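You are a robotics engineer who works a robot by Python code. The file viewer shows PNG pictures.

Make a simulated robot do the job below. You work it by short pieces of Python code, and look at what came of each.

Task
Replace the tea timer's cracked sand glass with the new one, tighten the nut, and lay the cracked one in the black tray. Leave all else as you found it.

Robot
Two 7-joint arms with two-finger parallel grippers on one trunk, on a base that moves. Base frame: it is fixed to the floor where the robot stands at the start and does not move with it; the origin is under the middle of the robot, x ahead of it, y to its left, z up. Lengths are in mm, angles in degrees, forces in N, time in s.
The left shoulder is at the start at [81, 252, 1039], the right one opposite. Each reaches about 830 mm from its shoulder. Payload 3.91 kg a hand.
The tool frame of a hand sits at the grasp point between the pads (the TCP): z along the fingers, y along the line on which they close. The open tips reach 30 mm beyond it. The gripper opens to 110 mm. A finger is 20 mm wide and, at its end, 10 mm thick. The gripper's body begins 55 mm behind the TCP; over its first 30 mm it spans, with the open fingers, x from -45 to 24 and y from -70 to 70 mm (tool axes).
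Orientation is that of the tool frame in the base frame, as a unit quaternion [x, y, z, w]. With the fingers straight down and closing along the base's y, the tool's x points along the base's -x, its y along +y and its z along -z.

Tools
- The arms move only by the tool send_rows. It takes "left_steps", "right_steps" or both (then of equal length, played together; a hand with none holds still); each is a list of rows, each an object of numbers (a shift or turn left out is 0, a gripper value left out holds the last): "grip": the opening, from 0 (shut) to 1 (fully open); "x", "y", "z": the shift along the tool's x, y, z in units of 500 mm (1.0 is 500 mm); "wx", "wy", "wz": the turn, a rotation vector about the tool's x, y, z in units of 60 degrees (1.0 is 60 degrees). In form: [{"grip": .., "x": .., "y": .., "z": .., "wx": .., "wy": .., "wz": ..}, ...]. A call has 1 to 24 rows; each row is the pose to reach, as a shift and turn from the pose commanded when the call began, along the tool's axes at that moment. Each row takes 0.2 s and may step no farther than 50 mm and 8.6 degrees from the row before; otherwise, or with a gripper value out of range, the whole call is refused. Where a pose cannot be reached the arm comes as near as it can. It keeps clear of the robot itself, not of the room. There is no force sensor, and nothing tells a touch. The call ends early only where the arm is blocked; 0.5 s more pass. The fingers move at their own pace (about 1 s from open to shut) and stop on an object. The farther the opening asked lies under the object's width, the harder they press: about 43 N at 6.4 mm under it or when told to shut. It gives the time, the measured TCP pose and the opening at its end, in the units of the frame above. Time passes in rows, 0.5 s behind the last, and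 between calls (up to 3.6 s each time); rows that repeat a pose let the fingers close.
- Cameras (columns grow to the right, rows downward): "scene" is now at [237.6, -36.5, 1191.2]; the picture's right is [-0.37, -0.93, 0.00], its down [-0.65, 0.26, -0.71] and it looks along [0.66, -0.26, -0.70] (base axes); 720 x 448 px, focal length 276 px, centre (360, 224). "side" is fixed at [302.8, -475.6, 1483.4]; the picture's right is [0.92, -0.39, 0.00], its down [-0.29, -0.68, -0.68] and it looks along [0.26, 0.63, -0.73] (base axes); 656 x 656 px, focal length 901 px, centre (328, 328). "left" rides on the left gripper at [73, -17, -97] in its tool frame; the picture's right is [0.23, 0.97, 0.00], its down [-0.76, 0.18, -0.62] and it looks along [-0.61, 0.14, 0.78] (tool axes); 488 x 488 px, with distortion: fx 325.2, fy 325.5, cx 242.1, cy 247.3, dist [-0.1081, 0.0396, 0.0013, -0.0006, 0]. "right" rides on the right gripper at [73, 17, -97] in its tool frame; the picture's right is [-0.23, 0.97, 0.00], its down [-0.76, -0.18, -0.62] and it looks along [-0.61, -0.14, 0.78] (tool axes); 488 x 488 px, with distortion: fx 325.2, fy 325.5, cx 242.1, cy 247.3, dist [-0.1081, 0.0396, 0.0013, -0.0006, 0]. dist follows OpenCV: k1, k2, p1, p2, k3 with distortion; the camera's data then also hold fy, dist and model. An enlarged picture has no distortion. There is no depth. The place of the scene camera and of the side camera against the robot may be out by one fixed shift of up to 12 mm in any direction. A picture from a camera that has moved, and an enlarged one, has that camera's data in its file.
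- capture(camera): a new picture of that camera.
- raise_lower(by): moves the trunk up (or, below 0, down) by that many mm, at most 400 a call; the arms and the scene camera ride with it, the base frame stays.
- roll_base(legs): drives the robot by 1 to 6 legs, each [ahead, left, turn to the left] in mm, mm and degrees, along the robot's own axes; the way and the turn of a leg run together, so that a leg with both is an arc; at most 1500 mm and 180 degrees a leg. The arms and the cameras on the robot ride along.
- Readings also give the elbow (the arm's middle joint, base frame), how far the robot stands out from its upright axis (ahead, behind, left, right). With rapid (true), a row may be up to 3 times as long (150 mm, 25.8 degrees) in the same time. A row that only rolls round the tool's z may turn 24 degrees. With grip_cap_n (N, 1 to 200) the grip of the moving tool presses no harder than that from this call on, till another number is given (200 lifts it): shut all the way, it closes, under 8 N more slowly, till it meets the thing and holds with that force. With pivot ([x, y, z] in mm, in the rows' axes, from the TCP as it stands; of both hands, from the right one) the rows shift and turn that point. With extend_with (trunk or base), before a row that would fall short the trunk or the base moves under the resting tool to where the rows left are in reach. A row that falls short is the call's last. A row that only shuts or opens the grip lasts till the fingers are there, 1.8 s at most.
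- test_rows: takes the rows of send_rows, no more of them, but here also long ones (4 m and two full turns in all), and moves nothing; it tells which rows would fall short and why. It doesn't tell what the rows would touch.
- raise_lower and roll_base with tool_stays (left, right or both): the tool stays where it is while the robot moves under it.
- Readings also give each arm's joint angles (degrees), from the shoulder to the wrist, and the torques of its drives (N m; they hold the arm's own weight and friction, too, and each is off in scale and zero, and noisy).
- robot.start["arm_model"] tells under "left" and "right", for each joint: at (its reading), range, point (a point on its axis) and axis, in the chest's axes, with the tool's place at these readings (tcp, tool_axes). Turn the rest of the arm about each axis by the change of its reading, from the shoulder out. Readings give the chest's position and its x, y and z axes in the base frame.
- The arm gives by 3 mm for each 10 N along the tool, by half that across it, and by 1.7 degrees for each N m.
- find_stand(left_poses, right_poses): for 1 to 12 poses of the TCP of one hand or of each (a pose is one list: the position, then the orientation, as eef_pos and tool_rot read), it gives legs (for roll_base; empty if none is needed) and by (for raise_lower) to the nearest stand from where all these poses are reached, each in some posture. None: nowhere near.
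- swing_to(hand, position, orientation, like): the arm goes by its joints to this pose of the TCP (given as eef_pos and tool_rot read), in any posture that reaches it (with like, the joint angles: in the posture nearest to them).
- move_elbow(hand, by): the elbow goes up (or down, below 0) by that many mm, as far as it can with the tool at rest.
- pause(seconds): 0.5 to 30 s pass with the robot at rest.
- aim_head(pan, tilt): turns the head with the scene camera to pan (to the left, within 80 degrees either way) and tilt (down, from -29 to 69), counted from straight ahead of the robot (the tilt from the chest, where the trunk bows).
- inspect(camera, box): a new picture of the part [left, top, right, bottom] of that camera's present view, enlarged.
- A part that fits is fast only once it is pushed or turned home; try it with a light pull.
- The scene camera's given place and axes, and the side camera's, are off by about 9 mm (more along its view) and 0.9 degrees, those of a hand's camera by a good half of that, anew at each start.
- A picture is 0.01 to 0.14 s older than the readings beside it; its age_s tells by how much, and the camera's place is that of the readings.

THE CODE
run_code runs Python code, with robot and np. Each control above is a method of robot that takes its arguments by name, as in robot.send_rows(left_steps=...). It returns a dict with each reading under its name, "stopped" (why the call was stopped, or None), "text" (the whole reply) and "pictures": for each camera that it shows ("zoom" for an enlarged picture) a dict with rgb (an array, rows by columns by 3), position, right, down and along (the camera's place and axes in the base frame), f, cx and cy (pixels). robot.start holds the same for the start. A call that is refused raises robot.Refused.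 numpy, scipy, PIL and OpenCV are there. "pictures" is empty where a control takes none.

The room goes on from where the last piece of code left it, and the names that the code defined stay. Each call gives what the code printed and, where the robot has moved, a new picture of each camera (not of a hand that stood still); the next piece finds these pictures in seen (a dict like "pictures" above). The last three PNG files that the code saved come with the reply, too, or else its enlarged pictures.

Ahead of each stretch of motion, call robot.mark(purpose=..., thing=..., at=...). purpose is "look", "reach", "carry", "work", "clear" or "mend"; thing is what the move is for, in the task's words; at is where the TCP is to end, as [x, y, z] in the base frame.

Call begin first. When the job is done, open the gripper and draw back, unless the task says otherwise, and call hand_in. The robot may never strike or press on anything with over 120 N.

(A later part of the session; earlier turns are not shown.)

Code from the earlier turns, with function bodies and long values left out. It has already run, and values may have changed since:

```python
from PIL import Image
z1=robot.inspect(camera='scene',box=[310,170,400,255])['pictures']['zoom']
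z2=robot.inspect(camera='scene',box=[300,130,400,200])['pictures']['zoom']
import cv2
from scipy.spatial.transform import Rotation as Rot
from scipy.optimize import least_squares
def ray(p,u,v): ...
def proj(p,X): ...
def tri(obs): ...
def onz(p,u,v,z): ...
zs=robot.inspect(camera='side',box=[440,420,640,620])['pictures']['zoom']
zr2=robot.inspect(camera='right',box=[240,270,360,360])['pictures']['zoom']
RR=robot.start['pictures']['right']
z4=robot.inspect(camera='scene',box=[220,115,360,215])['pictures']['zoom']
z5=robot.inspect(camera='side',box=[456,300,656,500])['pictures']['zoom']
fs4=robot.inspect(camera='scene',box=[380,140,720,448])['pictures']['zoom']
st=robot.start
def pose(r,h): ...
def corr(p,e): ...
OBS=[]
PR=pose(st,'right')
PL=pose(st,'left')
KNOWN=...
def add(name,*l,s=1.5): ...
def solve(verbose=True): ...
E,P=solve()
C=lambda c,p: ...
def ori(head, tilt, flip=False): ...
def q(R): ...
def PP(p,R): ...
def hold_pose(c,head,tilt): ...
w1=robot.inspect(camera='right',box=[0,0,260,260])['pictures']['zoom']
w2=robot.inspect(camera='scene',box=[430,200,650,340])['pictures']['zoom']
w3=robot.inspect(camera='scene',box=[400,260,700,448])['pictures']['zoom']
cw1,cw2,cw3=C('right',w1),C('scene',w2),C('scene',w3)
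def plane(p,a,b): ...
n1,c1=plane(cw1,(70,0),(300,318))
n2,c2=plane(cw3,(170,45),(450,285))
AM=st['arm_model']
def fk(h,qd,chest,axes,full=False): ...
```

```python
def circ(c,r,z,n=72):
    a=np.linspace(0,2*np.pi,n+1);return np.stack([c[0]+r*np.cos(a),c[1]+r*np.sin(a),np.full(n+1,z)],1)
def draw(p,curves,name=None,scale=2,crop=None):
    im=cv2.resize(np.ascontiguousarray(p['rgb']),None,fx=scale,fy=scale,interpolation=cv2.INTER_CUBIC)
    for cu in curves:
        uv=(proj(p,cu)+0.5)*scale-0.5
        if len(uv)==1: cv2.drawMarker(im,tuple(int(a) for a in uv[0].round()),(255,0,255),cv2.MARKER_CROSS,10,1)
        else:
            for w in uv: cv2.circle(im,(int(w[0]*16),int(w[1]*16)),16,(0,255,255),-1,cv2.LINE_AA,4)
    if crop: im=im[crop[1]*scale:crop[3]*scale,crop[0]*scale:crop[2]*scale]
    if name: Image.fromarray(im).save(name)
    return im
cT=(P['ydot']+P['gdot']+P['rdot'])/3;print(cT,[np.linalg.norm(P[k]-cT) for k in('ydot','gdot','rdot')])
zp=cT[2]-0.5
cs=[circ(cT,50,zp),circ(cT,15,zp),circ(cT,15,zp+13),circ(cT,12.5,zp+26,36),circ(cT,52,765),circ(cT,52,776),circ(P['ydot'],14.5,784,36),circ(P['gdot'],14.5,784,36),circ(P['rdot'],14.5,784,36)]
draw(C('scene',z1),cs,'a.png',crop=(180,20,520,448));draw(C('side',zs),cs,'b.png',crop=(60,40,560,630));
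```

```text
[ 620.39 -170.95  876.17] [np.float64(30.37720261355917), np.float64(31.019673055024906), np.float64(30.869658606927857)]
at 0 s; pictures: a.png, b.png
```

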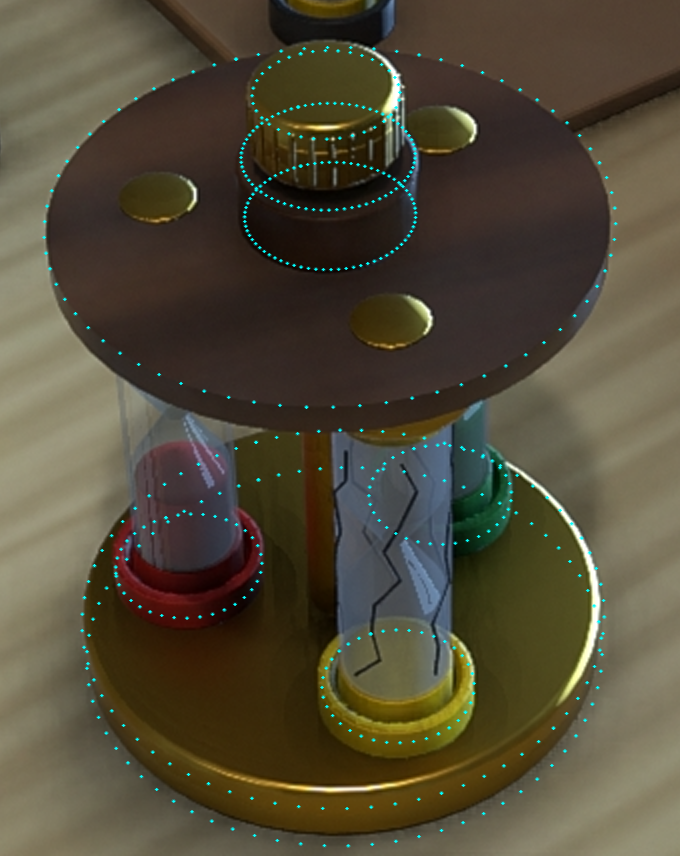

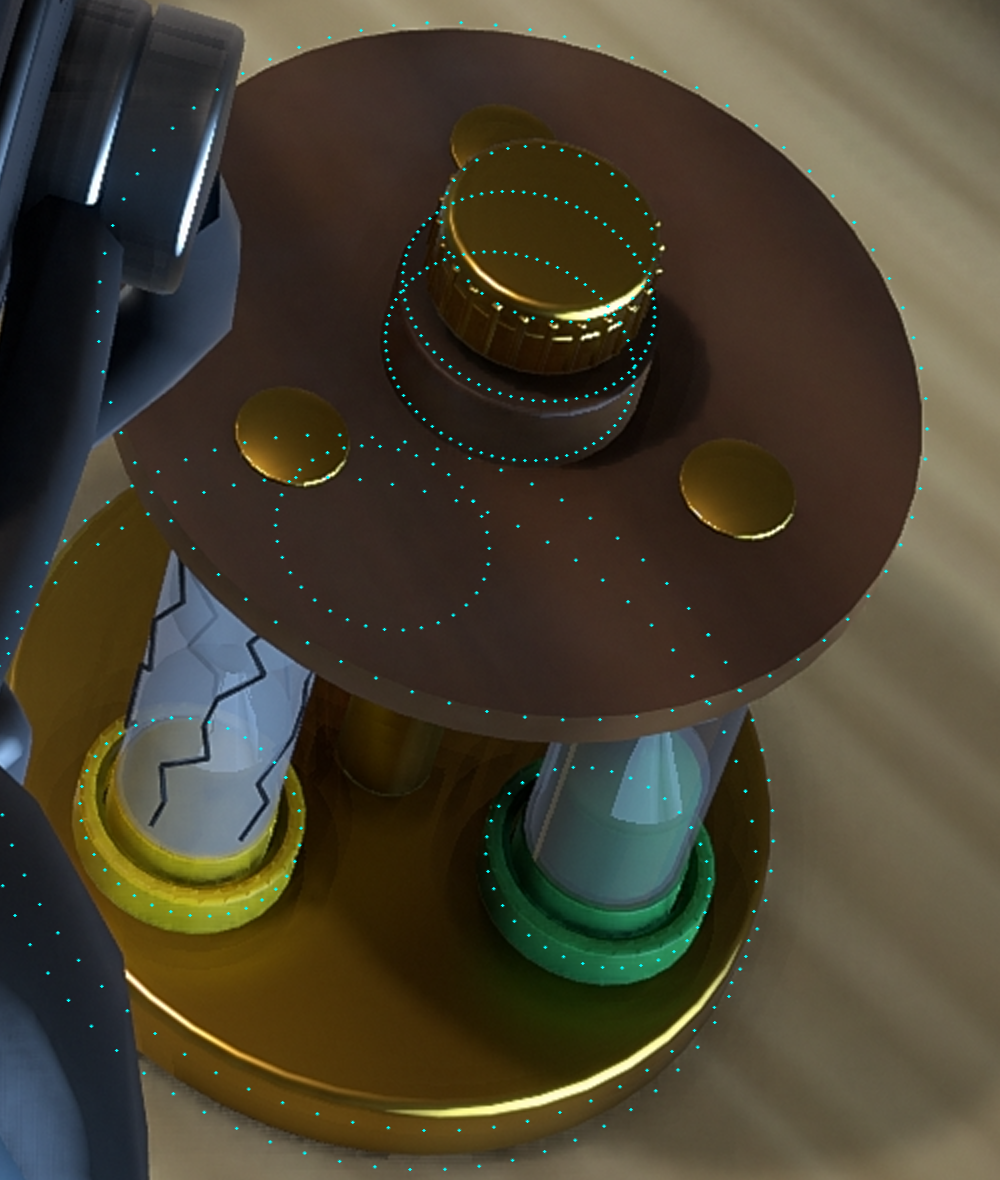

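```python
def ik(h,pos,R,q0,chest,axes,w=0.02):
    lo,hi=np.array(AM[h]['range']).T
    def f(qd):
        p,Rr=fk(h,qd,chest,axes)
        return np.r_[p-pos,np.degrees(Rot.from_matrix(Rr@R.T).as_rotvec())*3,w*(qd-q0)]
    s=least_squares(f,np.clip(q0,lo+3.1,hi-3.1),bounds=(lo+3,hi-3),max_nfev=60)
    return s.x,np.linalg.norm(s.fun[:6])
def stand(x,y,hd):
    Rz=Rot.from_euler('z',hd,degrees=True).as_matrix()
    return np.array([x,y,0])+Rz@np.array([63.5,-0.8,1050]),(Rz@np.array(st['chest axes']).T).T
TH=13.5;U=np.array([np.cos(np.radians(TH)),np.sin(np.radians(TH)),0]);V=np.array([-U[1],U[0],0])
ZT=766
for n,p,u,v in [('FR',C('scene',z4),425,216),('NR',C('scene',z4),494,288),('NL',C('side',z5),388,225),('FL',C('side',z5),595,113)]:
    X=onz(p,u,v,ZT+26);print(n,X,X@U,X@V)
print(onz(C('scene',z4),495,335,ZT),onz(C('side',z5),374,288,ZT))
g0=onz(C('scene',z2),374,291,ZT+5);print('glass',g0)
o,d=ray(C('scene',z2),369,93);t=np.linalg.norm(g0[:2]-o[:2])/np.linalg.norm(d[:2]);print('top',o+t*d)
def tipose(p,R,back=24): return np.array(p)-R[:,2]*back,R
tray=np.array([832,-78,ZT+14.])
for (u0,v0,hd) in [(0,0,0),(50,-100,13.5),(70,-130,13.5),(60,-150,25),(80,-200,25)]:
    b=u0*U+v0*V;ch,ax=stand(b[0],b[1],hd);print('stand',b,hd)
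    def hv(a):return np.array([np.cos(np.radians(a)),np.sin(np.radians(a)),0])
    L=[('nut',np.array([620,-171,921]),ori(0,0)),('new',*tipose([820,-243,845],ori(25,45))),('old',*tipose([590,-171,850],ori(45,45))),
       ('tray60',*tipose(tray-25*hv(73),ori(73,45,True))),('tray90',*tipose(tray-25*hv(103),ori(103,45,True)))]
    for n,p,R in L:
        best=min((ik('right',p,R,np.array(q0,float),ch,ax) for q0 in ([13.8,127.6,38.9,120.3,127,-83.5,47.4],[90,60,60,70,90,-60,-100],[90,60,60,70,90,-60,120])),key=lambda a:round(a[1],0))
        pts=fk('right',best[0],ch,ax,True)[2]
        print('  ',n,best[0].round(),round(best[1],1),'wd',np.linalg.norm(p-190*R[:,2]-pts[1]).round(),'elb v',(pts[3]@V).round())
    p,R=hold_pose([620,-171,778],-20,70)
    for q0 in ([136,20,-80,93,-77,102,76],[60,20,-60,93,-77,20,76]):
        s,e=ik('left',p,R,np.array(q0,float),ch,ax);print('   left',s.round(),round(e,1),fk('left',s,ch,ax,True)[2][3])
```

```text
FR [ 890.36 -134.1   792.  ] 834.4508154983989 -338.24830810371793
NR [ 804.26 -152.26  792.  ] 746.4978097062775 -335.80305825080404
NL [775.03 -23.87 792.  ] 748.0468066446817 -204.1378325075591
FL [863.25  -9.5  792.  ] 837.1808934166806 -210.75982118071641
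[ 796.72 -147.78  766.  ] [773.69 -27.53 766.  ]
glass [ 817.66 -242.37  771.  ]
top [ 817.5  -242.8   861.03]
stand [0. 0. 0.] 0
   nut [ 115.   22.  -60.   73.   73. -112.   45.] 0.0 wd 551.0 elb v -438.0
   new [ 96.   3.   6.  49.  19. -73. -31.] 0.0 wd 607.0 elb v -357.0
   old [-27. 132.  45. 113.  80. -20.  26.] 0.0 wd 405.0 elb v -542.0
   tray60 [ 117.    2. -132.   11.   -3.   54.  -83.] 46.3 wd 709.0 elb v -334.0
   tray90 [ 118.    3. -131.   11.   -6.   62. -104.] 105.9 wd 799.0 elb v -336.0
   left [ 130.  -18. -134.   79. -161.   60.  128.] 0.1 [ 390.9   128.97 1051.76]
   left [ 130.  -18. -133.   79. -161.   60.  128.] 0.1 [ 390.91  129.01 1051.71]
stand [ 71.96 -85.56   0.  ] 13.5
   nut [-18. 144.  51. 104. 117. -71.  66.] 0.0 wd 441.0 elb v -530.0
   new [-30. 130.  44.  95.  68. -27.  52.] 0.0 wd 476.0 elb v -594.0
   old [-26. 115.  47. 139.  45. -41.  63.] 0.0 wd 279.0 elb v -646.0
   tray60 [ 126.   32. -119.   60.  -29.   37.  -65.] 0.0 wd 585.0 elb v -509.0
   tray90 [ 117.   12. -119.   11.  -15.   78. -100.] 21.1 wd 674.0 elb v -399.0
   left [ 134.  -20. -130.   94. -161.   64.  127.] 15.3 [ 417.7   116.39 1076.11]
   left [ 134.  -20. -130.   94. -161.   64.  127.] 15.3 [ 417.7   116.39 1076.11]
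stand [  98.41 -110.07    0.  ] 13.5
   nut [-22. 144.  58. 108. 114. -73.  74.] 0.0 wd 425.0 elb v -558.0
   new [-31. 129.  47. 102.  59. -32.  61.] 0.0 wd 451.0 elb v -627.0
   old [-31. 119.  53. 141.  46. -45.  67.] 10.8 wd 257.0 elb v -662.0
   tray60 [-60. 144.  75.  69. 126. -37. 133.] 0.1 wd 563.0 elb v -555.0
   tray90 [115.  11. -95.  11. -39.  81. -97.] 5.6 wd 651.0 elb v -415.0
   left [ 138.  -20. -133.  103. -161.   68.  134.] 16.3 [ 441.07   92.08 1097.3 ]
   left [  30.  -20.  -32.  102. -161.   36.  -33.] 55.0 [155.46  29.51 730.68]
stand [  93.36 -131.85    0.  ] 25
   nut [ -3. 140.  34. 117. 121. -63.  74.] 0.0 wd 387.0 elb v -544.0
   new [-21. 112.  38. 111.  54. -38.  63.] 0.0 wd 413.0 elb v -651.0
   old [-23. 104.  47. 141.  59. -46.  53.] 39.5 wd 219.0 elb v -674.0
   tray60 [-39. 135.  41.  81. 161. -22. 114.] 0.0 wd 525.0 elb v -553.0
   tray90 [-56. 143.  60.  46. 161. -64.  86.] 0.0 wd 613.0 elb v -501.0
   left [ 131.  -20. -123.   95. -161.   58.  115.] 27.8 [ 393.28  133.42 1060.69]
   left [  39.  -20.  -41.   94. -161.   38.  -26.] 47.5 [160.1   30.32 736.05]
stand [ 124.48 -175.8     0.  ] 25
   nut [ -8. 144.  43. 118. 120. -63.  84.] 0.0 wd 381.0 elb v -567.0
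   new [-24. 116.  42. 117.  47. -44.  75.] 0.0 wd 387.0 elb v -685.0
   old [-30. 119.  56. 141.  58. -53.  69.] 51.5 wd 205.0 elb v -671.0
   tray60 [-36. 140.  37.  88. 161. -14. 120.] 0.0 wd 504.0 elb v -578.0
   tray90 [-52. 143.  57.  57. 161. -55.  91.] 0.0 wd 590.0 elb v -551.0
   left [ 139.  -20. -129.  106. -161.   63.  128.] 31.5 [ 418.73   88.78 1103.94]
   left [  29.  -20.  -36.  105. -161.   43.  -34.] 38.2 [144.2  -33.34 731.28]
at 0 s; pictures: none, as the robot has not moved
```

```python
def hv(a):return np.array([np.cos(np.radians(a)),np.sin(np.radians(a)),0])
for x in (850,900,950,1000,1100):
    r=robot.find_stand(right_poses=[PP([x,-200,900],ori(0,0))]);print(x,r['text'].replace('\n',' '))
tray=np.array([833,-80,ZT+14.])
for th in (88,103):
  rp=[PP([620,-171,921],ori(0,0)),PP([620,-171,970],ori(0,0)),PP(*tipose([818,-243,845],ori(25,30))),PP(*tipose([590,-171,850],ori(35,45))),PP(*tipose(tray-22*hv(th),ori(th,45,True))),PP(*tipose(tray-22*hv(th)+[0,0,50],ori(th,45,True)))]
  print(th,robot.find_stand(right_poses=rp)['text'])
```

```text
850 legs: [[75.0, -75.0, 0.0], [0.0, 0.0, 60.0]] by: 0.0
900 legs: [[150.0, -225.0, 0.0], [0.0, 0.0, 60.0]] by: 0.0
950 legs: [[150.0, -225.0, 0.0], [0.0, 0.0, 60.0]] by: 0.0
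1000 legs: [[1200.0, 375.0, 0.0]] by: -100.0
1100 legs: [[1200.0, 375.0, 0.0]] by: -100.0
88 legs: [[75.0, -75.0, 0.0], [0.0, 0.0, 60.0]]
by: -200.0
103 legs: [[75.0, -75.0, 0.0], [0.0, 0.0, 60.0]]
by: -200.0
at 0 s; pictures: scene, side
```

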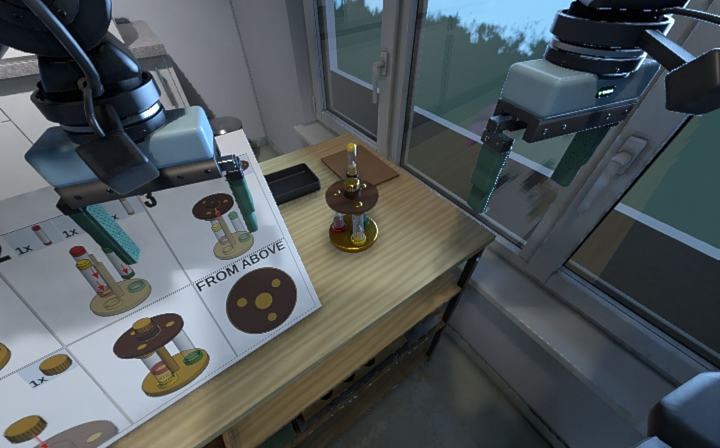

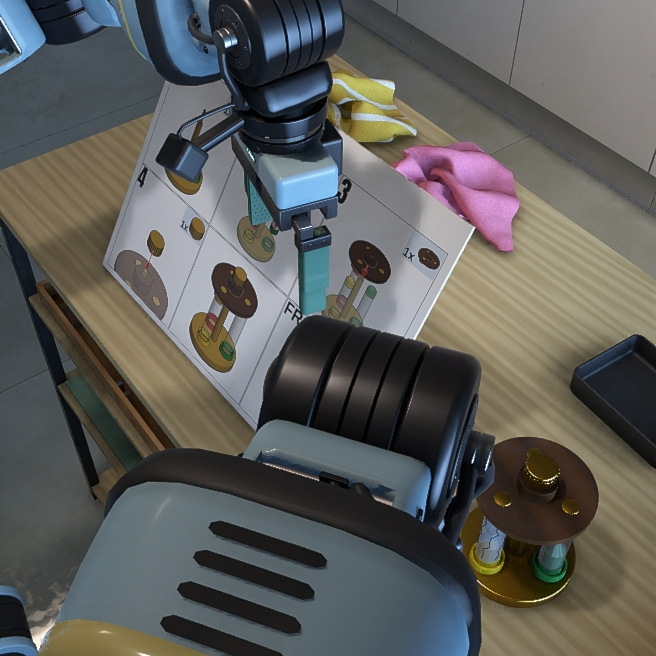

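```python
from scipy.spatial.transform import Slerp
CMD={h:pose(st,h) for h in('left','right')}
LAST=st
def torow(h,p,R,g=None):
    p0,R0=CMD[h];d=R0.T@(np.array(p)-p0)/500;w=np.degrees(Rot.from_matrix(R0.T@R).as_rotvec())/60
    r=dict(x=d[0],y=d[1],z=d[2],wx=w[0],wy=w[1],wz=w[2])
    if g is not None:r['grip']=g
    return {k:float(v) for k,v in r.items()}
def ease(n,a=0.25):
    t=(np.arange(n)+.5)/n;v=np.minimum(1,np.minimum(t,1-t)/a+0.15);return np.cumsum(v)/v.sum()
def path(h,wps,step=42,ang=8.0,nmin=2,g=None,start=None,smooth=True):
    # wps: list of (pos,R); eased samples along the polyline, corners lightly rounded
    W=[start or CMD[h]]+[(np.array(p,float),R) for p,R in wps]
    L=[max(np.linalg.norm(b[0]-a[0])/step,np.degrees(Rot.from_matrix(a[1].T@b[1]).magnitude())/ang,1e-4) for a,b in zip(W,W[1:])]
    s=np.r_[0,np.cumsum(L)];n=max(nmin,int(np.ceil(s[-1])))
    while np.diff(np.r_[0,ease(n,min(.5,2.0/n))]).max()*s[-1]>1.0:n+=1
    ts=np.clip(ease(n,min(.5,2.0/n))*s[-1],0,s[-1]);sl=Slerp(s,Rot.from_matrix([w[1] for w in W]));Ps=np.array([w[0] for w in W])
    return [(np.array([np.interp(t,s,Ps[:,k]) for k in range(3)]),sl(t).as_matrix(),g) for t in ts]
def show(r,h='right'):
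    p,R=pose(r,h);pc,Rc=CMD[h]
    print(h,'t',r['time_s'],'stop',r['stopped'],'pos',p,'err',p-pc,'rot err',np.degrees(Rot.from_matrix(R@Rc.T).as_rotvec()),'w',r[h+'_width'])
    print('  q',r[h+'_joint angles'],'tq',r[h+'_joint torques'],'elb',r[h+'_elbow'],'chest',r['chest position'])
def go(h,seq,quiet=False,**kw):
    global LAST
    for i in range(0,len(seq),24):
        ch=seq[i:i+24]
        r=robot.send_rows(**{h+'_steps':[torow(h,*c) for c in ch]},**kw);LAST=r
        CMD[h]=(np.array(ch[-1][0],float),ch[-1][1])
        if r['stopped'] or 'short' in r['text']:
            print('!!',r['text']);show(r,h);return r
    if not quiet:show(r,h)
    return r
def test(h,seq):
    r=robot.test_rows(**{h+'_steps':[torow(h,*c) for c in seq]});print(r['text']);return r
def roll(p,R,deg,dz=0,step=22,g=None):
    # about the vertical, + is anticlockwise from above
    n=max(2,int(np.ceil(abs(deg)/step)))
    while np.diff(np.r_[0,ease(n,min(.5,1.5/n))]).max()*abs(deg)>step:n+=1
    return [(np.array(p,float)+[0,0,dz*t],Rot.from_euler('z',deg*t,degrees=True).as_matrix()@R,g) for t in ease(n,min(.5,1.5/n))]
seq=path('right',[([620,-171,975],ori(-90,0))],g=0.5)
print(len(seq));test('right',seq)
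s2=seq[3::4]+[([620,-171,921],ori(-90,0),.5)]+[([620,-171,921],ori(-90+a,0),None) for a in range(30,331,30)]
test('right',s2);
```

```text
13
right hand would fall short: row 11, 12, 13 (row 11: joint 2 at its end (1 is at the shoulder); short by 19.0 mm and 6.0 degrees; another posture of the arm reaches the last pose; with extend_with the robot looks for a place from which the rows are in reach)
right hand would fall short: row 3, 4, 5, 6, 7, 8, 9, 10, 11, 12, 13, 14, 15 (row 3: joint 2 at its end (1 is at the shoulder); short by 40.0 mm and 15.0 degrees; another posture of the arm reaches the last pose; with extend_with the robot looks for a place from which the rows are in reach)
at 0 s; pictures: scene, side
```

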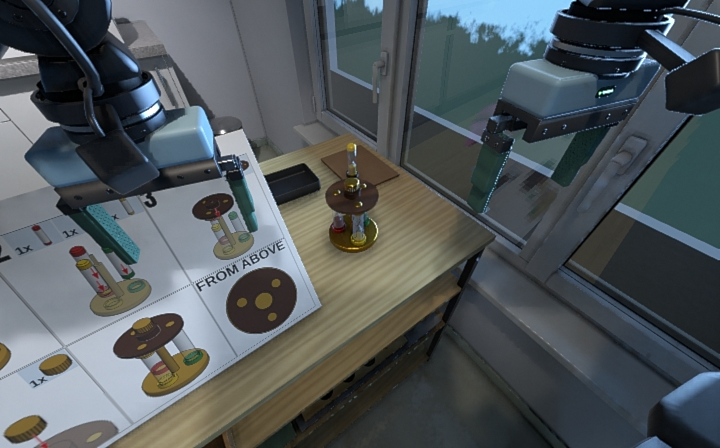

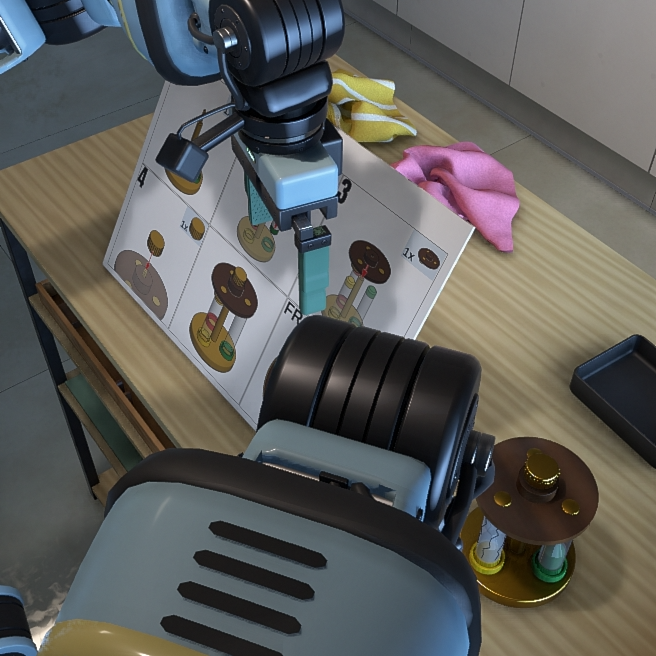

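```python
def rv(a,d): return Rot.from_rotvec(np.array(a)/np.linalg.norm(a)*np.radians(d)).as_matrix()
def wrap(a): return (a+180)%360-180
def dav(axs,R):
    # R = rot(a0,t0) rot(a1,t1) rot(a2,t2): both solutions
    a0,a1,a2=[np.array(a)/np.linalg.norm(a) for a in axs]
    t=a0@R@a2;c0=(a0@a1)*(a1@a2);A=a0@a2-c0;B=a0@np.cross(a1,a2);rr=np.hypot(A,B);out=[]
    if abs((t-c0)/rr)>1:return out
    def ang(ax,f,to):
        f=f-ax*(ax@f);to=to-ax*(ax@to);return np.degrees(np.arctan2(ax@np.cross(f,to),f@to))
    for s in(1,-1):
        t1=np.degrees(np.arctan2(B,A)+s*np.arccos((t-c0)/rr))
        t0=ang(a0,rv(a1,t1)@a2,R@a2);M=(rv(a0,t0)@rv(a1,t1)).T@R
        e=np.cross(a2,a1);out.append(np.array([t0,t1,ang(a2,e,M@e)]))
    return out
def allik(h,pos,R,ch,ax,sw=range(0,360,5)):
    m=AM[h];A=np.array(ax).T;p=A.T@(pos-ch);Rc=A.T@R;pts=np.array(m['point']);at=np.array(m['at']);lo,hi=np.array(m['range']).T
    Sh,El,Wr=pts[1],pts[3],pts[5];w=p-190*Rc[:,2]-Sh;d=np.linalg.norm(w);l1,l2=334.2,308.7;out=[]
    if d>l1+l2:return out
    q4=np.degrees(np.arccos((d*d-l1*l1-l2*l2)/(2*l1*l2)));R4=rv(m['axis'][3],q4-at[3]);w0=El-Sh+R4@(Wr-El)
    R0=Rot.align_vectors([w],[w0])[0].as_matrix()
    for s in sw:
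        Rs=rv(w,s)@R0;Rw=(Rs@R4).T@Rc@np.array(m['tool_axes'])
        for a in dav(m['axis'][:3],Rs):
            for b in dav(m['axis'][4:],Rw):
                qd=wrap(at+np.r_[a,q4-at[3],b]);mg=np.minimum(qd-lo,hi-qd)
                if mg.min()>0: out.append((mg[:6].min(),qd,ch+A@(Sh+Rs@(El-Sh))))
    return out
def report(L,ch,ax,h='right'):
    for n,p,R in L:
        s=allik(h,np.array(p,float),R,ch,ax)
        for br,f in(('A',lambda x:x[1]>90),('B',lambda x:x[1]<=90)):
            for wn,g in(('w-',lambda x:x[5]<0),('w+',lambda x:x[5]>=0)):
                t=[x for x in s if f(x[1]) and g(x[1])]
                if t:
                    b=max(t,key=lambda x:x[0]);print('  ',n,br,wn,len(t),'mg',round(b[0]),b[1].round(),'elb',b[2].round(),'v',round(b[2]@V))
L=[('nut',[620,-171,921],ori(0,0)),('nutup',[620,-171,970],ori(0,0)),('park',[620,-310,800],ori(0,0)),('old',*tipose([590,-171,850],ori(35,45))),('new',*tipose([818,-243,845],ori(10,20))),('ins',*tipose([590,-171,845],ori(10,20))),('tray',*tipose(tray-22*hv(95),ori(95,45,True)))]
for b,hd in(((0,0),0),((35,-20),40),((60,-13),30),((55,60),30)):
    print(b,hd);report(L,*stand(b[0],b[1],hd))
```

```text
5. -93.  93.  77. -76.  50.] elb [ 369. -421. 1052.] v -495
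   ins B w+ 24 mg 39 [ 126.   35.  -93.   93. -103.   76. -130.] elb [ 369. -421. 1052.] v -495
(35, -20) 40
   nut A w- 15 mg 33 [ 47. 111. -16. 110. 109. -82.  54.] elb [ 463. -402. 1152.] v -498
   nut A w+ 15 mg 33 [  47.  111.  -16.  110.  -71.   82. -126.] elb [ 463. -402. 1152.] v -498
   nut B w- 18 mg 13 [ 153.  -10.  104.  110. -116.  -73.  -53.] elb [ 465.   48. 1197.] v -61
   nut B w+ 18 mg 13 [153. -10. 104. 110.  64.  73. 127.] elb [ 465.   48. 1197.] v -61
   nutup A w- 16 mg 30 [ 46. 117. -11. 107. 116. -85.  51.] elb [ 448. -392. 1190.] v -486
   nutup A w+ 16 mg 30 [  46.  117.  -11.  107.  -64.   85. -129.] elb [ 448. -392. 1190.] v -486
   nutup B w- 12 mg 12 [ 135.  -11.   78.  107. -106. -100.  -59.] elb [ 485.   72. 1114.] v -43
   nutup B w+ 12 mg 12 [135. -11.  78. 107.  74. 100. 121.] elb [ 485.   72. 1114.] v -43
   park A w- 23 mg 36 [105. 111. -88. 105.  93. -74.  33.] elb [ 399. -464. 1069.] v -544
   park A w+ 24 mg 36 [ 105.  111.  -88.  105.  -87.   74. -147.] elb [ 399. -464. 1069.] v -544
   park B w- 31 mg 37 [131.  14. 104. 105. -93. -73. -78.] elb [ 570.  -45. 1070.] v -177
   park B w+ 31 mg 37 [131.  14. 104. 105.  87.  73. 102.] elb [ 570.  -45. 1070.] v -177
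   old A w- 21 mg 6 [105. 127. -91. 138.  61. -29.  33.] elb [ 311. -487. 1097.] v -546
   old A w+ 21 mg 6 [ 105.  127.  -91.  138. -119.   29. -147.] elb [ 311. -487. 1097.] v -546
   old B w- 30 mg 6 [-54.  51.  78. 138.  66. -42.  22.] elb [ 294. -494. 1024.] v -549
   old B w+ 23 mg 6 [ -54.   51.   78.  138. -114.   42. -158.] elb [ 294. -494. 1024.] v -549
   new A w- 16 mg 49 [ 20.  98.   5.  79.  92. -65.  22.] elb [ 501. -389. 1078.] v -495
   new A w+ 16 mg 49 [  20.   98.    5.   79.  -88.   65. -158.] elb [ 501. -389. 1078.] v -495
   new B w- 52 mg 41 [ 74.  88. -37.  79.  81. -74.  21.] elb [ 501. -392. 1031.] v -498
   new B w+ 41 mg 41 [  74.   88.  -37.   79.  -99.   74. -159.] elb [ 501. -392. 1031.] v -498
   ins A w- 17 mg 12 [ 79. 112. -54. 132.  79. -64.  61.] elb [ 417. -445. 1122.] v -530
   ins A w+ 17 mg 12 [  79.  112.  -54.  132. -101.   64. -119.] elb [ 417. -445. 1122.] v -530
   ins B w- 25 mg 12 [-47.  73.  85. 132.  74. -83.  56.] elb [ 418. -455. 1026.] v -541
   ins B w+ 25 mg 12 [ -47.   73.   85.  132. -106.   83. -124.] elb [ 418. -455. 1026.] v -541
   tray A w- 20 mg 18 [ -43.  129.   -1.   39. -145.  -75.   62.] elb [ 586. -226. 1058.] v -357
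   tray A w+ 26 mg 22 [ -44.  124.   14.   39.   20.   73. -114.] elb [ 582. -245. 1052.] v -374
   tray B w- 55 mg 35 [ 96.  65. -63.  39. 128. -80.  89.] elb [ 562. -288.  975.] v -411
   tray B w+ 52 mg 37 [ 115.   66. -105.   39.  -27.   74.  -98.] elb [ 568. -285. 1008.] v -409
(60, -13) 30
   nut A w- 14 mg 33 [  9. 113.  25. 109. 109. -82.  58.] elb [ 480. -412. 1154.] v -512
   nut A w+ 14 mg 33 [   9.  113.   25.  109.  -71.   82. -122.] elb [ 480. -412. 1154.] v -512
   nut B w- 12 mg 17 [ 146.   78. -102.  109.   98.  -98.   62.] elb [ 496. -421. 1072.] v -526
   nut B w+ 12 mg 17 [ 146.   78. -102.  109.  -82.   98. -118.] elb [ 496. -421. 1072.] v -526
   nutup A w- 15 mg 28 [ 17. 119.  20. 107. 117. -84.  54.] elb [ 463. -402. 1195.] v -499
   nutup A w+ 15 mg 28 [  17.  119.   20.  107.  -63.   84. -126.] elb [ 463. -402. 1195.] v -499
   nutup B w- 8 mg 10 [ 160.   75. -109.  107.  103. -103.   62.] elb [ 496. -416. 1098.] v -521
   nutup B w+ 8 mg 10 [ 160.   75. -109.  107.  -77.  103. -118.] elb [ 496. -416. 1098.] v -521
   park A w- 17 mg 38 [ 83.  99. -64. 106.  92. -75.  39.] elb [ 413. -485. 1065.] v -568
   park A w+ 17 mg 38 [  83.   99.  -64.  106.  -88.   75. -141.] elb [ 413. -485. 1065.] v -568
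   park B w- 31 mg 28 [-24.  80.  53. 106.  83. -87.  38.] elb [ 404. -490. 1004.] v -570
   park B w+ 31 mg 28 [ -24.   80.   53.  106.  -97.   87. -142.] elb [ 404. -490. 1004.] v -570
   old A w- 19 mg 4 [ 83. 113. -70. 140.  49. -30.  51.] elb [ 351. -503. 1114.] v -571
   old A w+ 18 mg 4 [  83.  113.  -70.  140. -131.   30. -129.] elb [ 351. -503. 1114.] v -571
   old B w- 32 mg 4 [-61.  68.  82. 140.  57. -42.  36.] elb [ 334. -517. 1042.] v -580
   old B w+ 26 mg 4 [ -61.   68.   82.  140. -123.   42. -144.] elb [ 334. -517. 1042.] v -580
   new A w- 16 mg 38 [-22. 109.  45.  80.  94. -62.  26.] elb [ 511. -401. 1092.] v -509
   new A w+ 15 mg 38 [ -22.  109.   45.   80.  -86.   62. -154.] elb [ 511. -401. 1092.] v -509
   new B w- 56 mg 42 [128.  75. -94.  80.  83. -72.  25.] elb [ 511. -408. 1045.] v -516
   new B w+ 45 mg 42 [ 128.   75.  -94.   80.  -97.   72. -155.] elb [ 511. -408. 1045.] v -516
   ins A w- 13 mg 12 [ 30. 109.  -5. 132.  79. -62.  68.] elb [ 445. -447. 1143.] v -539
   ins A w+ 13 mg 12 [  30.  109.   -5.  132. -101.   62. -112.] elb [ 445. -447. 1143.] v -539
   ins B w- 10 mg 12 [ 37.  87.   1. 132.  72. -85.  62.] elb [ 449. -464. 1023.] v -556
   ins B w+ 10 mg 12 [  37.   87.    1.  132. -108.   85. -118.] elb [ 449. -464. 1023.] v -556
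   tray A w- 11 mg 8 [ -46.  138.   14.   40. -156.  -71.   67.] elb [ 584. -255. 1055.] v -384
   tray A w+ 17 mg 15 [ -50.  132.   36.   40.    3.   70. -106.] elb [ 579. -278. 1040.] v -405
   tray B w- 54 mg 37 [104.  53. -71.  40. 126. -78.  92.] elb [ 564. -303.  973.] v -427
   tray B w+ 52 mg 38 [109.  54. -85.  40. -44.  75. -91.] elb [ 566. -304.  986.] v -428
(55, 60) 30
   nut A w- 15 mg 33 [ 35. 111.  -4. 108. 109. -82.  45.] elb [ 431. -375. 1155.] v -465
   nut A w+ 15 mg 33 [  35.  111.   -4.  108.  -71.   82. -135.] elb [ 431. -375. 1155.] v -465
   nut B w- 19 mg 12 [ 156.  -11.  109.  108. -118.  -71.  -57.] elb [ 481.   54. 1209.] v -60
   nut B w+ 19 mg 12 [156. -11. 109. 108.  62.  71. 123.] elb [ 481.   54. 1209.] v -60
   nutup A w- 15 mg 29 [ 36. 118.  -2. 105. 117. -84.  42.] elb [ 418. -364. 1193.] v -451
   nutup A w+ 15 mg 29 [  36.  118.   -2.  105.  -63.   84. -138.] elb [ 418. -364. 1193.] v -451
   nutup B w- 14 mg 10 [ 158.  -13.  103.  105. -122.  -79.  -55.] elb [ 469.   58. 1220.] v -53
   nutup B w+ 14 mg 10 [158. -13. 103. 105.  58.  79. 125.] elb [ 469.   58. 1220.] v -53
   park A w- 20 mg 42 [ 84. 105. -70.  99.  97. -70.  24.] elb [ 382. -423. 1085.] v -500
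   park A w+ 20 mg 42 [  84.  105.  -70.   99.  -83.   70. -156.] elb [ 382. -423. 1085.] v -500
   park B w- 31 mg 36 [134.  13. 107.  99. -97. -70. -79.] elb [ 575.  -51. 1087.] v -183
   park B w+ 31 mg 36 [134.  13. 107.  99.  83.  70. 101.] elb [ 575.  -51. 1087.] v -183
   old A w- 21 mg 11 [105. 124. -90. 133.  80. -27.   9.] elb [ 266. -449. 1090.] v -499
   old A w+ 15 mg 11 [ 105.  124.  -90.  133. -100.   27. -171.] elb [ 266. -449. 1090.] v -499
   old B w- 29 mg 11 [-52.  55.  78. 133.  79. -41.   5.] elb [ 251. -452. 1019.] v -499
   old B w+ 18 mg 11 [   8.   36.   58.  133. -112.   87.  171.] elb [ 277. -355.  804.] v -410
   new A w- 16 mg 45 [-18. 102.  42.  74.  95. -64.  14.] elb [ 485. -354. 1079.] v -458
   new A w+ 15 mg 45 [ -18.  102.   42.   74.  -85.   64. -166.] elb [ 485. -354. 1079.] v -458
   new B w- 56 mg 42 [118.  81. -81.  74.  84. -73.  14.] elb [ 484. -358. 1035.] v -461
   new B w+ 43 mg 42 [ 118.   81.  -81.   74.  -96.   73. -166.] elb [ 484. -358. 1035.] v -461
   ins A w- 17 mg 14 [ 75. 110. -50. 130.  82. -62.  50.] elb [ 370. -420. 1121.] v -495
   ins A w+ 17 mg 14 [  75.  110.  -50.  130.  -98.   62. -130.] elb [ 370. -420. 1121.] v -495
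   ins B w- 27 mg 14 [-46.  76.  83. 130.  76. -80.  46.] elb [ 370. -431. 1025.] v -505
   ins B w+ 27 mg 14 [ -46.   76.   83.  130. -104.   80. -134.] elb [ 370. -431. 1025.] v -505
   tray A w- 17 mg 12 [ -51.  135.    6.   30. -147.  -82.   62.] elb [ 575. -201. 1033.] v -330
   tray A w+ 23 mg 14 [ -51.  133.   16.   30.   23.   81. -115.] elb [ 572. -209. 1031.] v -337
   tray B w- 54 mg 28 [106.  56. -78.  30. 132. -85.  82.] elb [ 556. -242.  982.] v -365
   tray B w+ 52 mg 28 [106.  56. -78.  30. -48.  85. -98.] elb [ 556. -242.  982.] v -365
at 0 s; pictures: none, as the robot has not moved
```

```python
seq=path('right',[([565,-205,990],ori(-80,0))],g=0.5)
r=test('right',seq)
if 'short' not in r['text']:
    robot.mark(purpose='reach',thing='nut',at=[565,-205,990])
    r=go('right',seq)
```

```text
every row is in reach
right t 2.9 stop None pos [ 565.3 -202.7  990.4] err [0.3 2.3 0.4] rot err [-0.15 -0.18  0.14] w 54.6
  q [-24.3, 147.0, 65.5, 86.8, 116.6, -86.4, 127.0] tq [20.45, 1.18, 7.41, -2.61, -0.03, 0.06, -0.08] elb [334.1, -406.2, 1187.1] chest [63.7, -0.9, 1051.1]
at 3 s; pictures: scene, right, side
```

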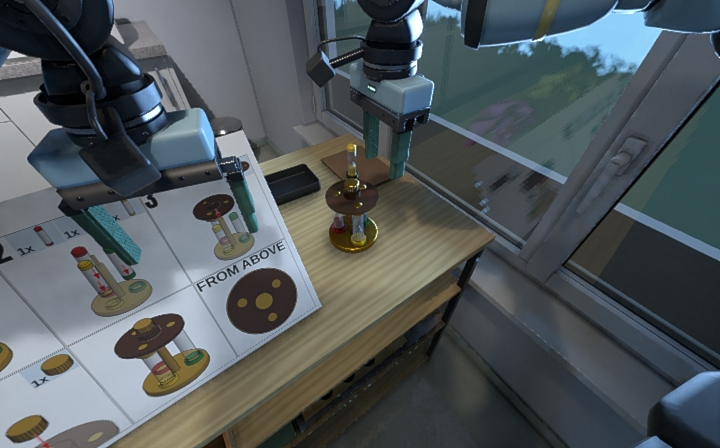

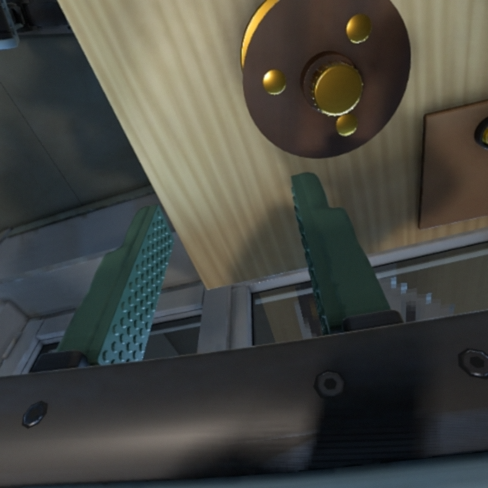

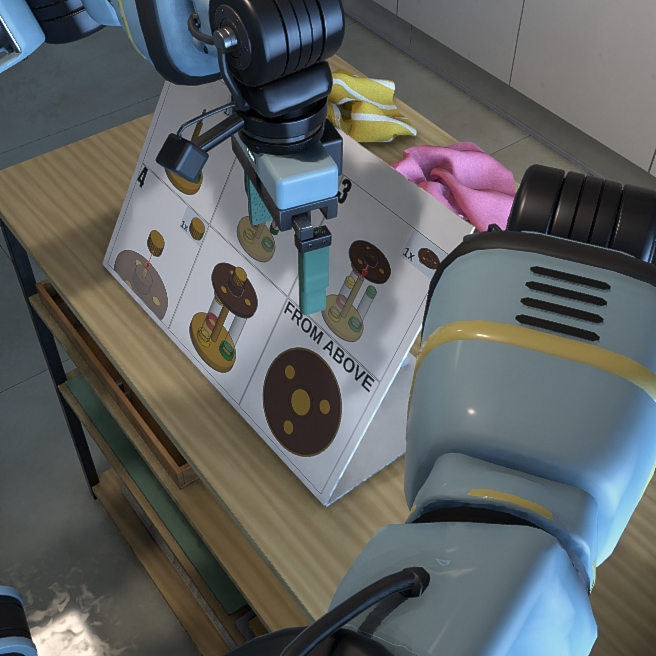

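```python
h1=robot.inspect(camera='right',box=[235,0,415,170])['pictures']['zoom']
h1b=robot.inspect(camera='right',box=[338,90,488,240])['pictures']['zoom']
h1c=robot.inspect(camera='right',box=[120,150,330,300])['pictures']['zoom']
PR1=pose(LAST,'right');W1=LAST['right_width']
```

```text
at 3 s; pictures: 049_zoom.png, 050_zoom.png, 051_zoom.png
```

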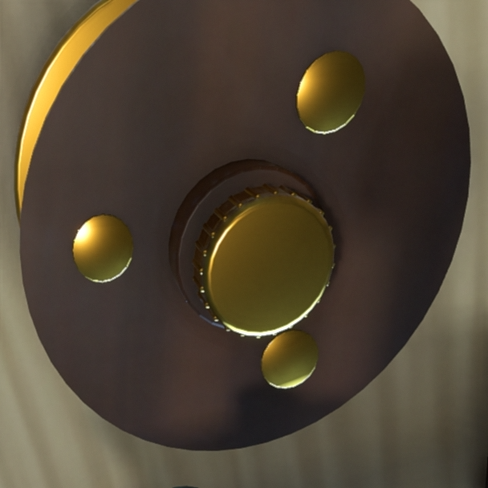

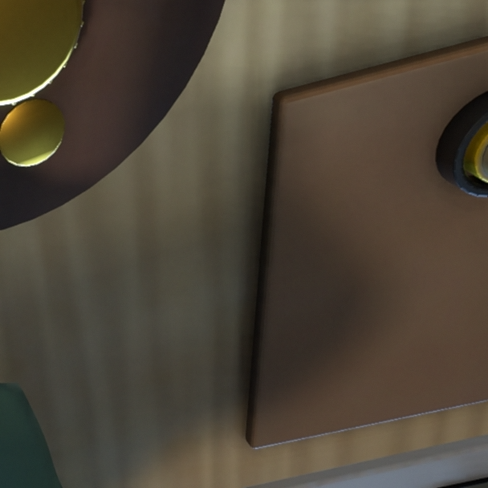

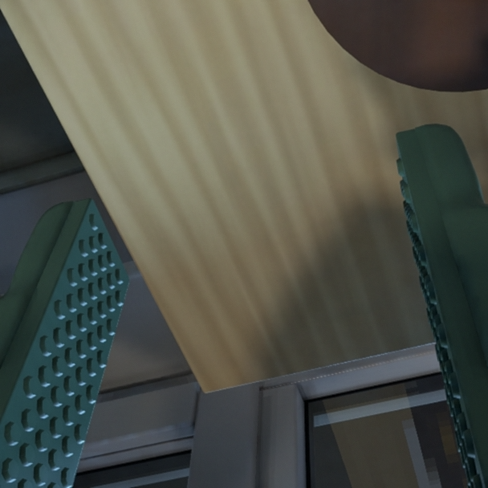

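```python
add('ydot',('right',h1,103,248));add('rdot',('right',h1,331,92));add('gdot',('right',h1,290,359));add('nut',('right',h1,270,265),s=2)
add('matc',('right',h1b,253,448),s=3);add('tcorner',('right',h1c,206,393))
add('matc2',('right',h1b,278,98),('right',zr2,361,194),s=3)
OBS[:]=[o for o in OBS if not(o[2]=='tcorner' and o[1] is RR)]
add('tcorner',('right',w1,268,389),('scene',w2,220,113))
KNOWN+=[('right',h1c,PR1,(1,-W1/2,30),93,198,2),('right',h1c,PR1,(-1,-W1/2,30),129,279,2),('right',h1c,PR1,(1,W1/2,30),396,133,2)]
E,P=solve()
Rm=Rot.from_euler('z',-20,degrees=True).as_matrix();leg=Rm@np.array([30,-8,0])/0.98;print(leg)
robot.mark(purpose='reach',thing='nut',at=[565,-205,990])
r=robot.roll_base(legs=[[float(leg[0]),float(leg[1]),40.0]],tool_stays='right');LAST=r
print(r['text'])
```

```text
scene [ 2.14 -8.72  1.41 -0.61 -0.47  0.3 ] [2.22 2.11 1.49 0.27 0.24 0.1 ]
side [ 4.15 -4.4  -3.49  0.39  0.37 -0.22] [4.89 4.94 2.37 0.35 0.35 0.2 ]
left [-1.24  2.84  7.44  0.06 -0.25 -0.12] [0.76 1.29 1.76 0.25 0.26 0.11]
right [ 5.68 -4.87  8.96  0.23 -0.04  0.11] [0.38 1.22 1.74 0.18 0.12 0.12]
hw,dy,dz [ 9.44 -0.72 -1.86] [0.12 0.41 1.88]
gdot [ 639.45 -197.91  871.43] [0.5  0.52 2.43]
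matc [ 779.84 -361.09  764.46] [2.38 1.75 4.  ]
matc2 [ 746.66 -224.86  767.23] [1.99 0.99 3.99]
nut [ 624.27 -170.71  898.38] [0.51 0.55 2.35]
rdot [ 638.72 -144.17  873.61] [0.59 0.51 2.52]
s0 [496.23  20.47 818.99] [1.59 0.67 3.52]
s1 [481.69  16.2  791.42] [1.53 0.7  3.73]
s2 [510.43  -3.51 833.16] [1.67 0.61 3.42]
s3 [496.05  48.11 833.26] [1.58 0.77 3.44]
scorner [486.26 -60.88 763.66] [1.21 0.68 3.23]
scross [512.59  94.35 885.43] [0.89 0.9  2.45]
stop [ 628.94  -21.22 1025.04] [2.23 0.95 2.43]
sycap [555.08  46.64 933.83] [1.12 1.35 2.56]
tcorner [ 511.47 -455.52  756.44] [0.96 1.47 2.94]
ydot [ 593.29 -170.83  871.48] [0.39 0.47 2.3 ]
res ('right', (1, -55, 30)) [ 0.34 -1.5 ]
res ('right', (-1, -55, 30)) [ 0.93 -2.77]
res ('scene', (-1, -55, 30)) [1.53 0.01]
res ('scene', (1, -55, 30)) [1.5  0.02]
res ('scene', (-1, 55, 30)) [ 0.84 -1.4 ]
res ('right', (1, -27.3, 30)) [-2.02  2.91]
res ('right', (-1, -27.3, 30)) [-1.29  3.21]
res ('right', (1, 27.3, 30)) [-5.98  4.68]
res ('scene', 'tcorner') [ 1.56 -0.93]
res ('right', 'nut') [0.21 1.42]
res ('right', 'tcorner') [-0.51 -1.47]
[ 25.97 -18.14   0.  ]
time_s: 7.7
left_eef_pos: [429.0, 279.9, 998.5]
left_tool_rot: [-0.251, 0.968, 0.0, 0.0]
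left_width: 109.9
left_joint angles: [136.4, 20.0, -80.8, 93.4, -76.9, 102.6, -104.2]
left_joint torques: [18.47, 0.33, 7.45, -2.14, 0.01, -0.03, 0.11]
left_elbow: [202.9, 479.4, 1114.8]
right_eef_pos: [566.7, -201.1, 991.2]
right_tool_rot: [0.638, 0.77, 0.003, 0.0]
right_width: 54.6
right_joint angles: [-0.9, 96.7, 57.6, 118.4, 106.2, -106.9, 144.0]
right_joint torques: [8.72, 8.16, 7.55, -1.48, 0.02, -0.02, -0.01]
right_elbow: [415.0, -454.0, 1080.9]
trunk travel left (down, up): [-300.0, 214.0]
robot x, y, heading: [23.7, -8.8, 28.7]
stands out: [541.0, 316.0, 404.0, 649.0]
chest position: [76.8, 22.5, 1050.0]
chest axes: [[0.729, 0.4031, -0.5533], [-0.4837, 0.8752, 0.0003], [0.4843, 0.2675, 0.833]]
head pan, tilt: [-21.5, 44.5]
cut short: leg 1
at 8 s; pictures: scene, left, side
```

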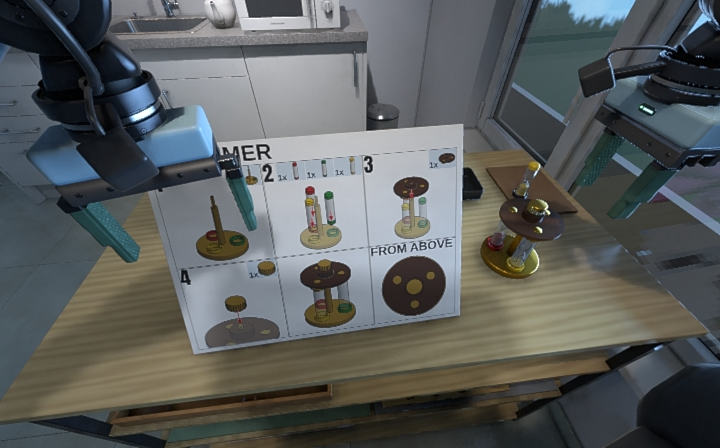

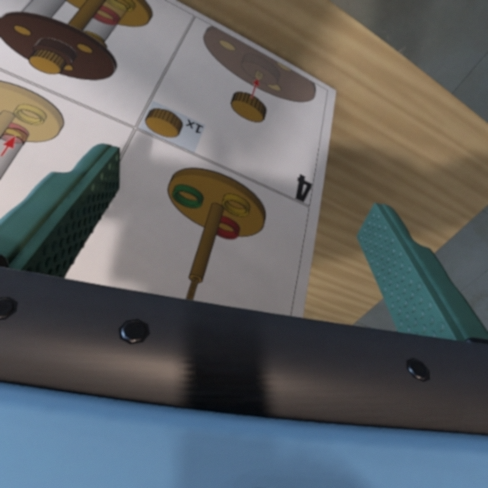

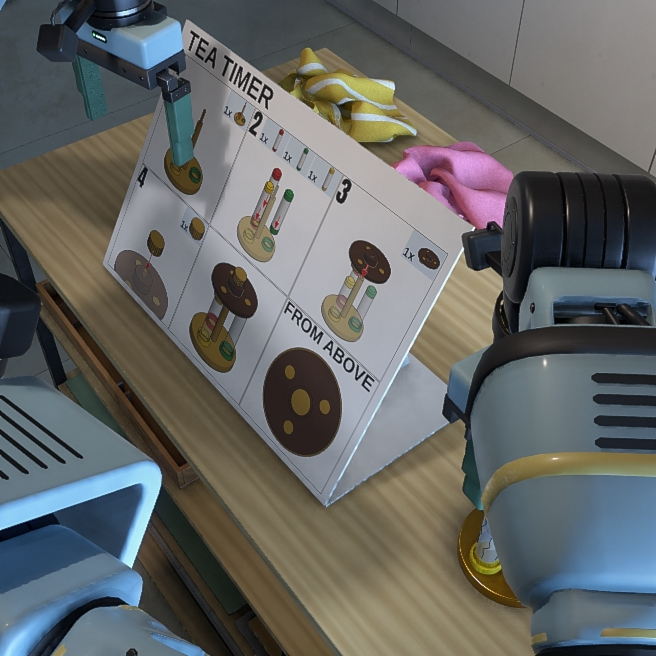

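```python
def camtool(p,PT):
    t,R=PT;Rc=np.stack([p['right'],p['down'],p['along']],1)
    return R.T@(p['position']-t),(R.T@Rc).T.ravel()
np.set_printoptions(precision=3,suppress=True)
print(camtool(RR,PR));print(camtool(h1,PR1))
rc=robot.capture(camera='right');h2f=rc['pictures']['right'];PR2=pose(LAST,'right');print(camtool(h2f,PR2));print(rc['text'][:300])
print(camtool(st['pictures']['left'],PL));print(camtool(seen['left'],pose(LAST,'left')))
np.set_printoptions(precision=2,suppress=True)
for h in('left','right'):
    print(h,fk(h,LAST[h+'_joint angles'],LAST['chest position'],LAST['chest axes'])[0],LAST[h+'_eef_pos'])
L=[('nut',[623,-171,918],ori(0,0)),('old',*tipose([592,-171,845],ori(35,45))),('new',*tipose([822,-243,840],ori(10,20))),('tray',*tipose(tray-22*hv(90),ori(90,45,True))),('trayup',*tipose(tray-22*hv(90)+[0,0,50],ori(90,45,True)))]
report(L,np.array(LAST['chest position']),np.array(LAST['chest axes']))
h2=robot.inspect(camera='right',box=[235,0,415,170])['pictures']['zoom']
s5=robot.inspect(camera='scene',box=[450,150,590,285])['pictures']['zoom']
```

```text
(array([ 71.032,  15.865, -96.732]), array([-0.226,  0.974, -0.002, -0.761, -0.178, -0.623, -0.607, -0.139,
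        0.782]))
(array([ 71.723,  17.9  , -95.975]), array([-0.224,  0.975,  0.   , -0.762, -0.175, -0.623, -0.607, -0.14 ,
        0.782]))
(array([ 71.875,  17.329, -95.847]), array([-0.227,  0.974,  0.002, -0.761, -0.176, -0.624, -0.608, -0.143,
        0.781]))
taken
(array([ 73.258, -18.246, -97.054]), array([ 0.23 ,  0.973,  0.001, -0.759,  0.18 , -0.626, -0.609,  0.143,
        0.78 ]))
(array([ 73.979, -16.993, -98.5  ]), array([ 0.226,  0.974, -0.001, -0.762,  0.176, -0.623, -0.607,  0.142,
        0.782]))
left [427.68 280.32 998.76] [429.0, 279.9, 998.5]
right [ 566.06 -201.13  991.21] [566.7, -201.1, 991.2]
   nut A w- 15 mg 32 [ -5. 114.  37.  99. 108. -83.  52.] elb [ 457. -394. 1143.] v -490
   nut A w+ 15 mg 32 [  -5.  114.   37.   99.  -72.   83. -128.] elb [ 457. -394. 1143.] v -490
   nut B w- 24 mg 20 [ 150.   72. -109.   99.   98.  -95.   55.] elb [ 467. -403. 1086.] v -501
   nut B w+ 24 mg 20 [ 150.   72. -109.   99.  -82.   95. -125.] elb [ 467. -403. 1086.] v -501
   old A w- 16 mg 13 [ 75. 107. -61. 131.  55. -29.  45.] elb [ 338. -493. 1104.] v -558
   old A w+ 16 mg 13 [  75.  107.  -61.  131. -125.   29. -135.] elb [ 338. -493. 1104.] v -558
   old B w- 36 mg 13 [-41.  74.  67. 131.  61. -45.  29.] elb [ 319. -506. 1010.] v -566
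   old B w+ 30 mg 13 [ -41.   74.   67.  131. -119.   45. -151.] elb [ 319. -506. 1010.] v -566
   new A w- 16 mg 31 [-33. 116.  52.  66. 100. -60.  18.] elb [ 494. -365. 1088.] v -470
   new A w+ 14 mg 31 [ -33.  116.   52.   66.  -80.   60. -162.] elb [ 494. -365. 1088.] v -470
   new B w- 57 mg 43 [123.  67. -89.  66.  83. -72.  18.] elb [ 493. -373. 1038.] v -478
   new B w+ 43 mg 43 [ 123.   67.  -89.   66.  -97.   72. -162.] elb [ 493. -373. 1038.] v -478
   tray A w- 9 mg 5 [ -57.  142.   20.   21. -154.  -77.   74.] elb [ 543. -233. 1009.] v -354
   tray A w+ 16 mg 7 [ -58.  140.   36.   21.   10.   76. -103.] elb [ 542. -240. 1005.] v -360
   tray B w- 53 mg 19 [110.  44. -82.  21. 134. -79.  87.] elb [ 537. -252.  982.] v -370
   tray B w+ 52 mg 19 [110.  44. -82.  21. -46.  80. -93.] elb [ 537. -252.  982.] v -370
   trayup A w- 14 mg 8 [-58. 133.  73.  27. 151. -78.  89.] elb [ 538. -266. 1022.] v -384
   trayup A w+ 20 mg 12 [-54. 134.  56.  27. -13.  77. -95.] elb [ 540. -261. 1032.] v -380
   trayup B w- 54 mg 25 [117.  47. -88.  27. 136. -80.  92.] elb [ 537. -268. 1010.] v -386
   trayup B w+ 53 mg 25 [117.  47. -88.  27. -44.  80. -88.] elb [ 537. -268. 1010.] v -386
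at 8 s; pictures: 055_zoom.png, 056_zoom.png
```

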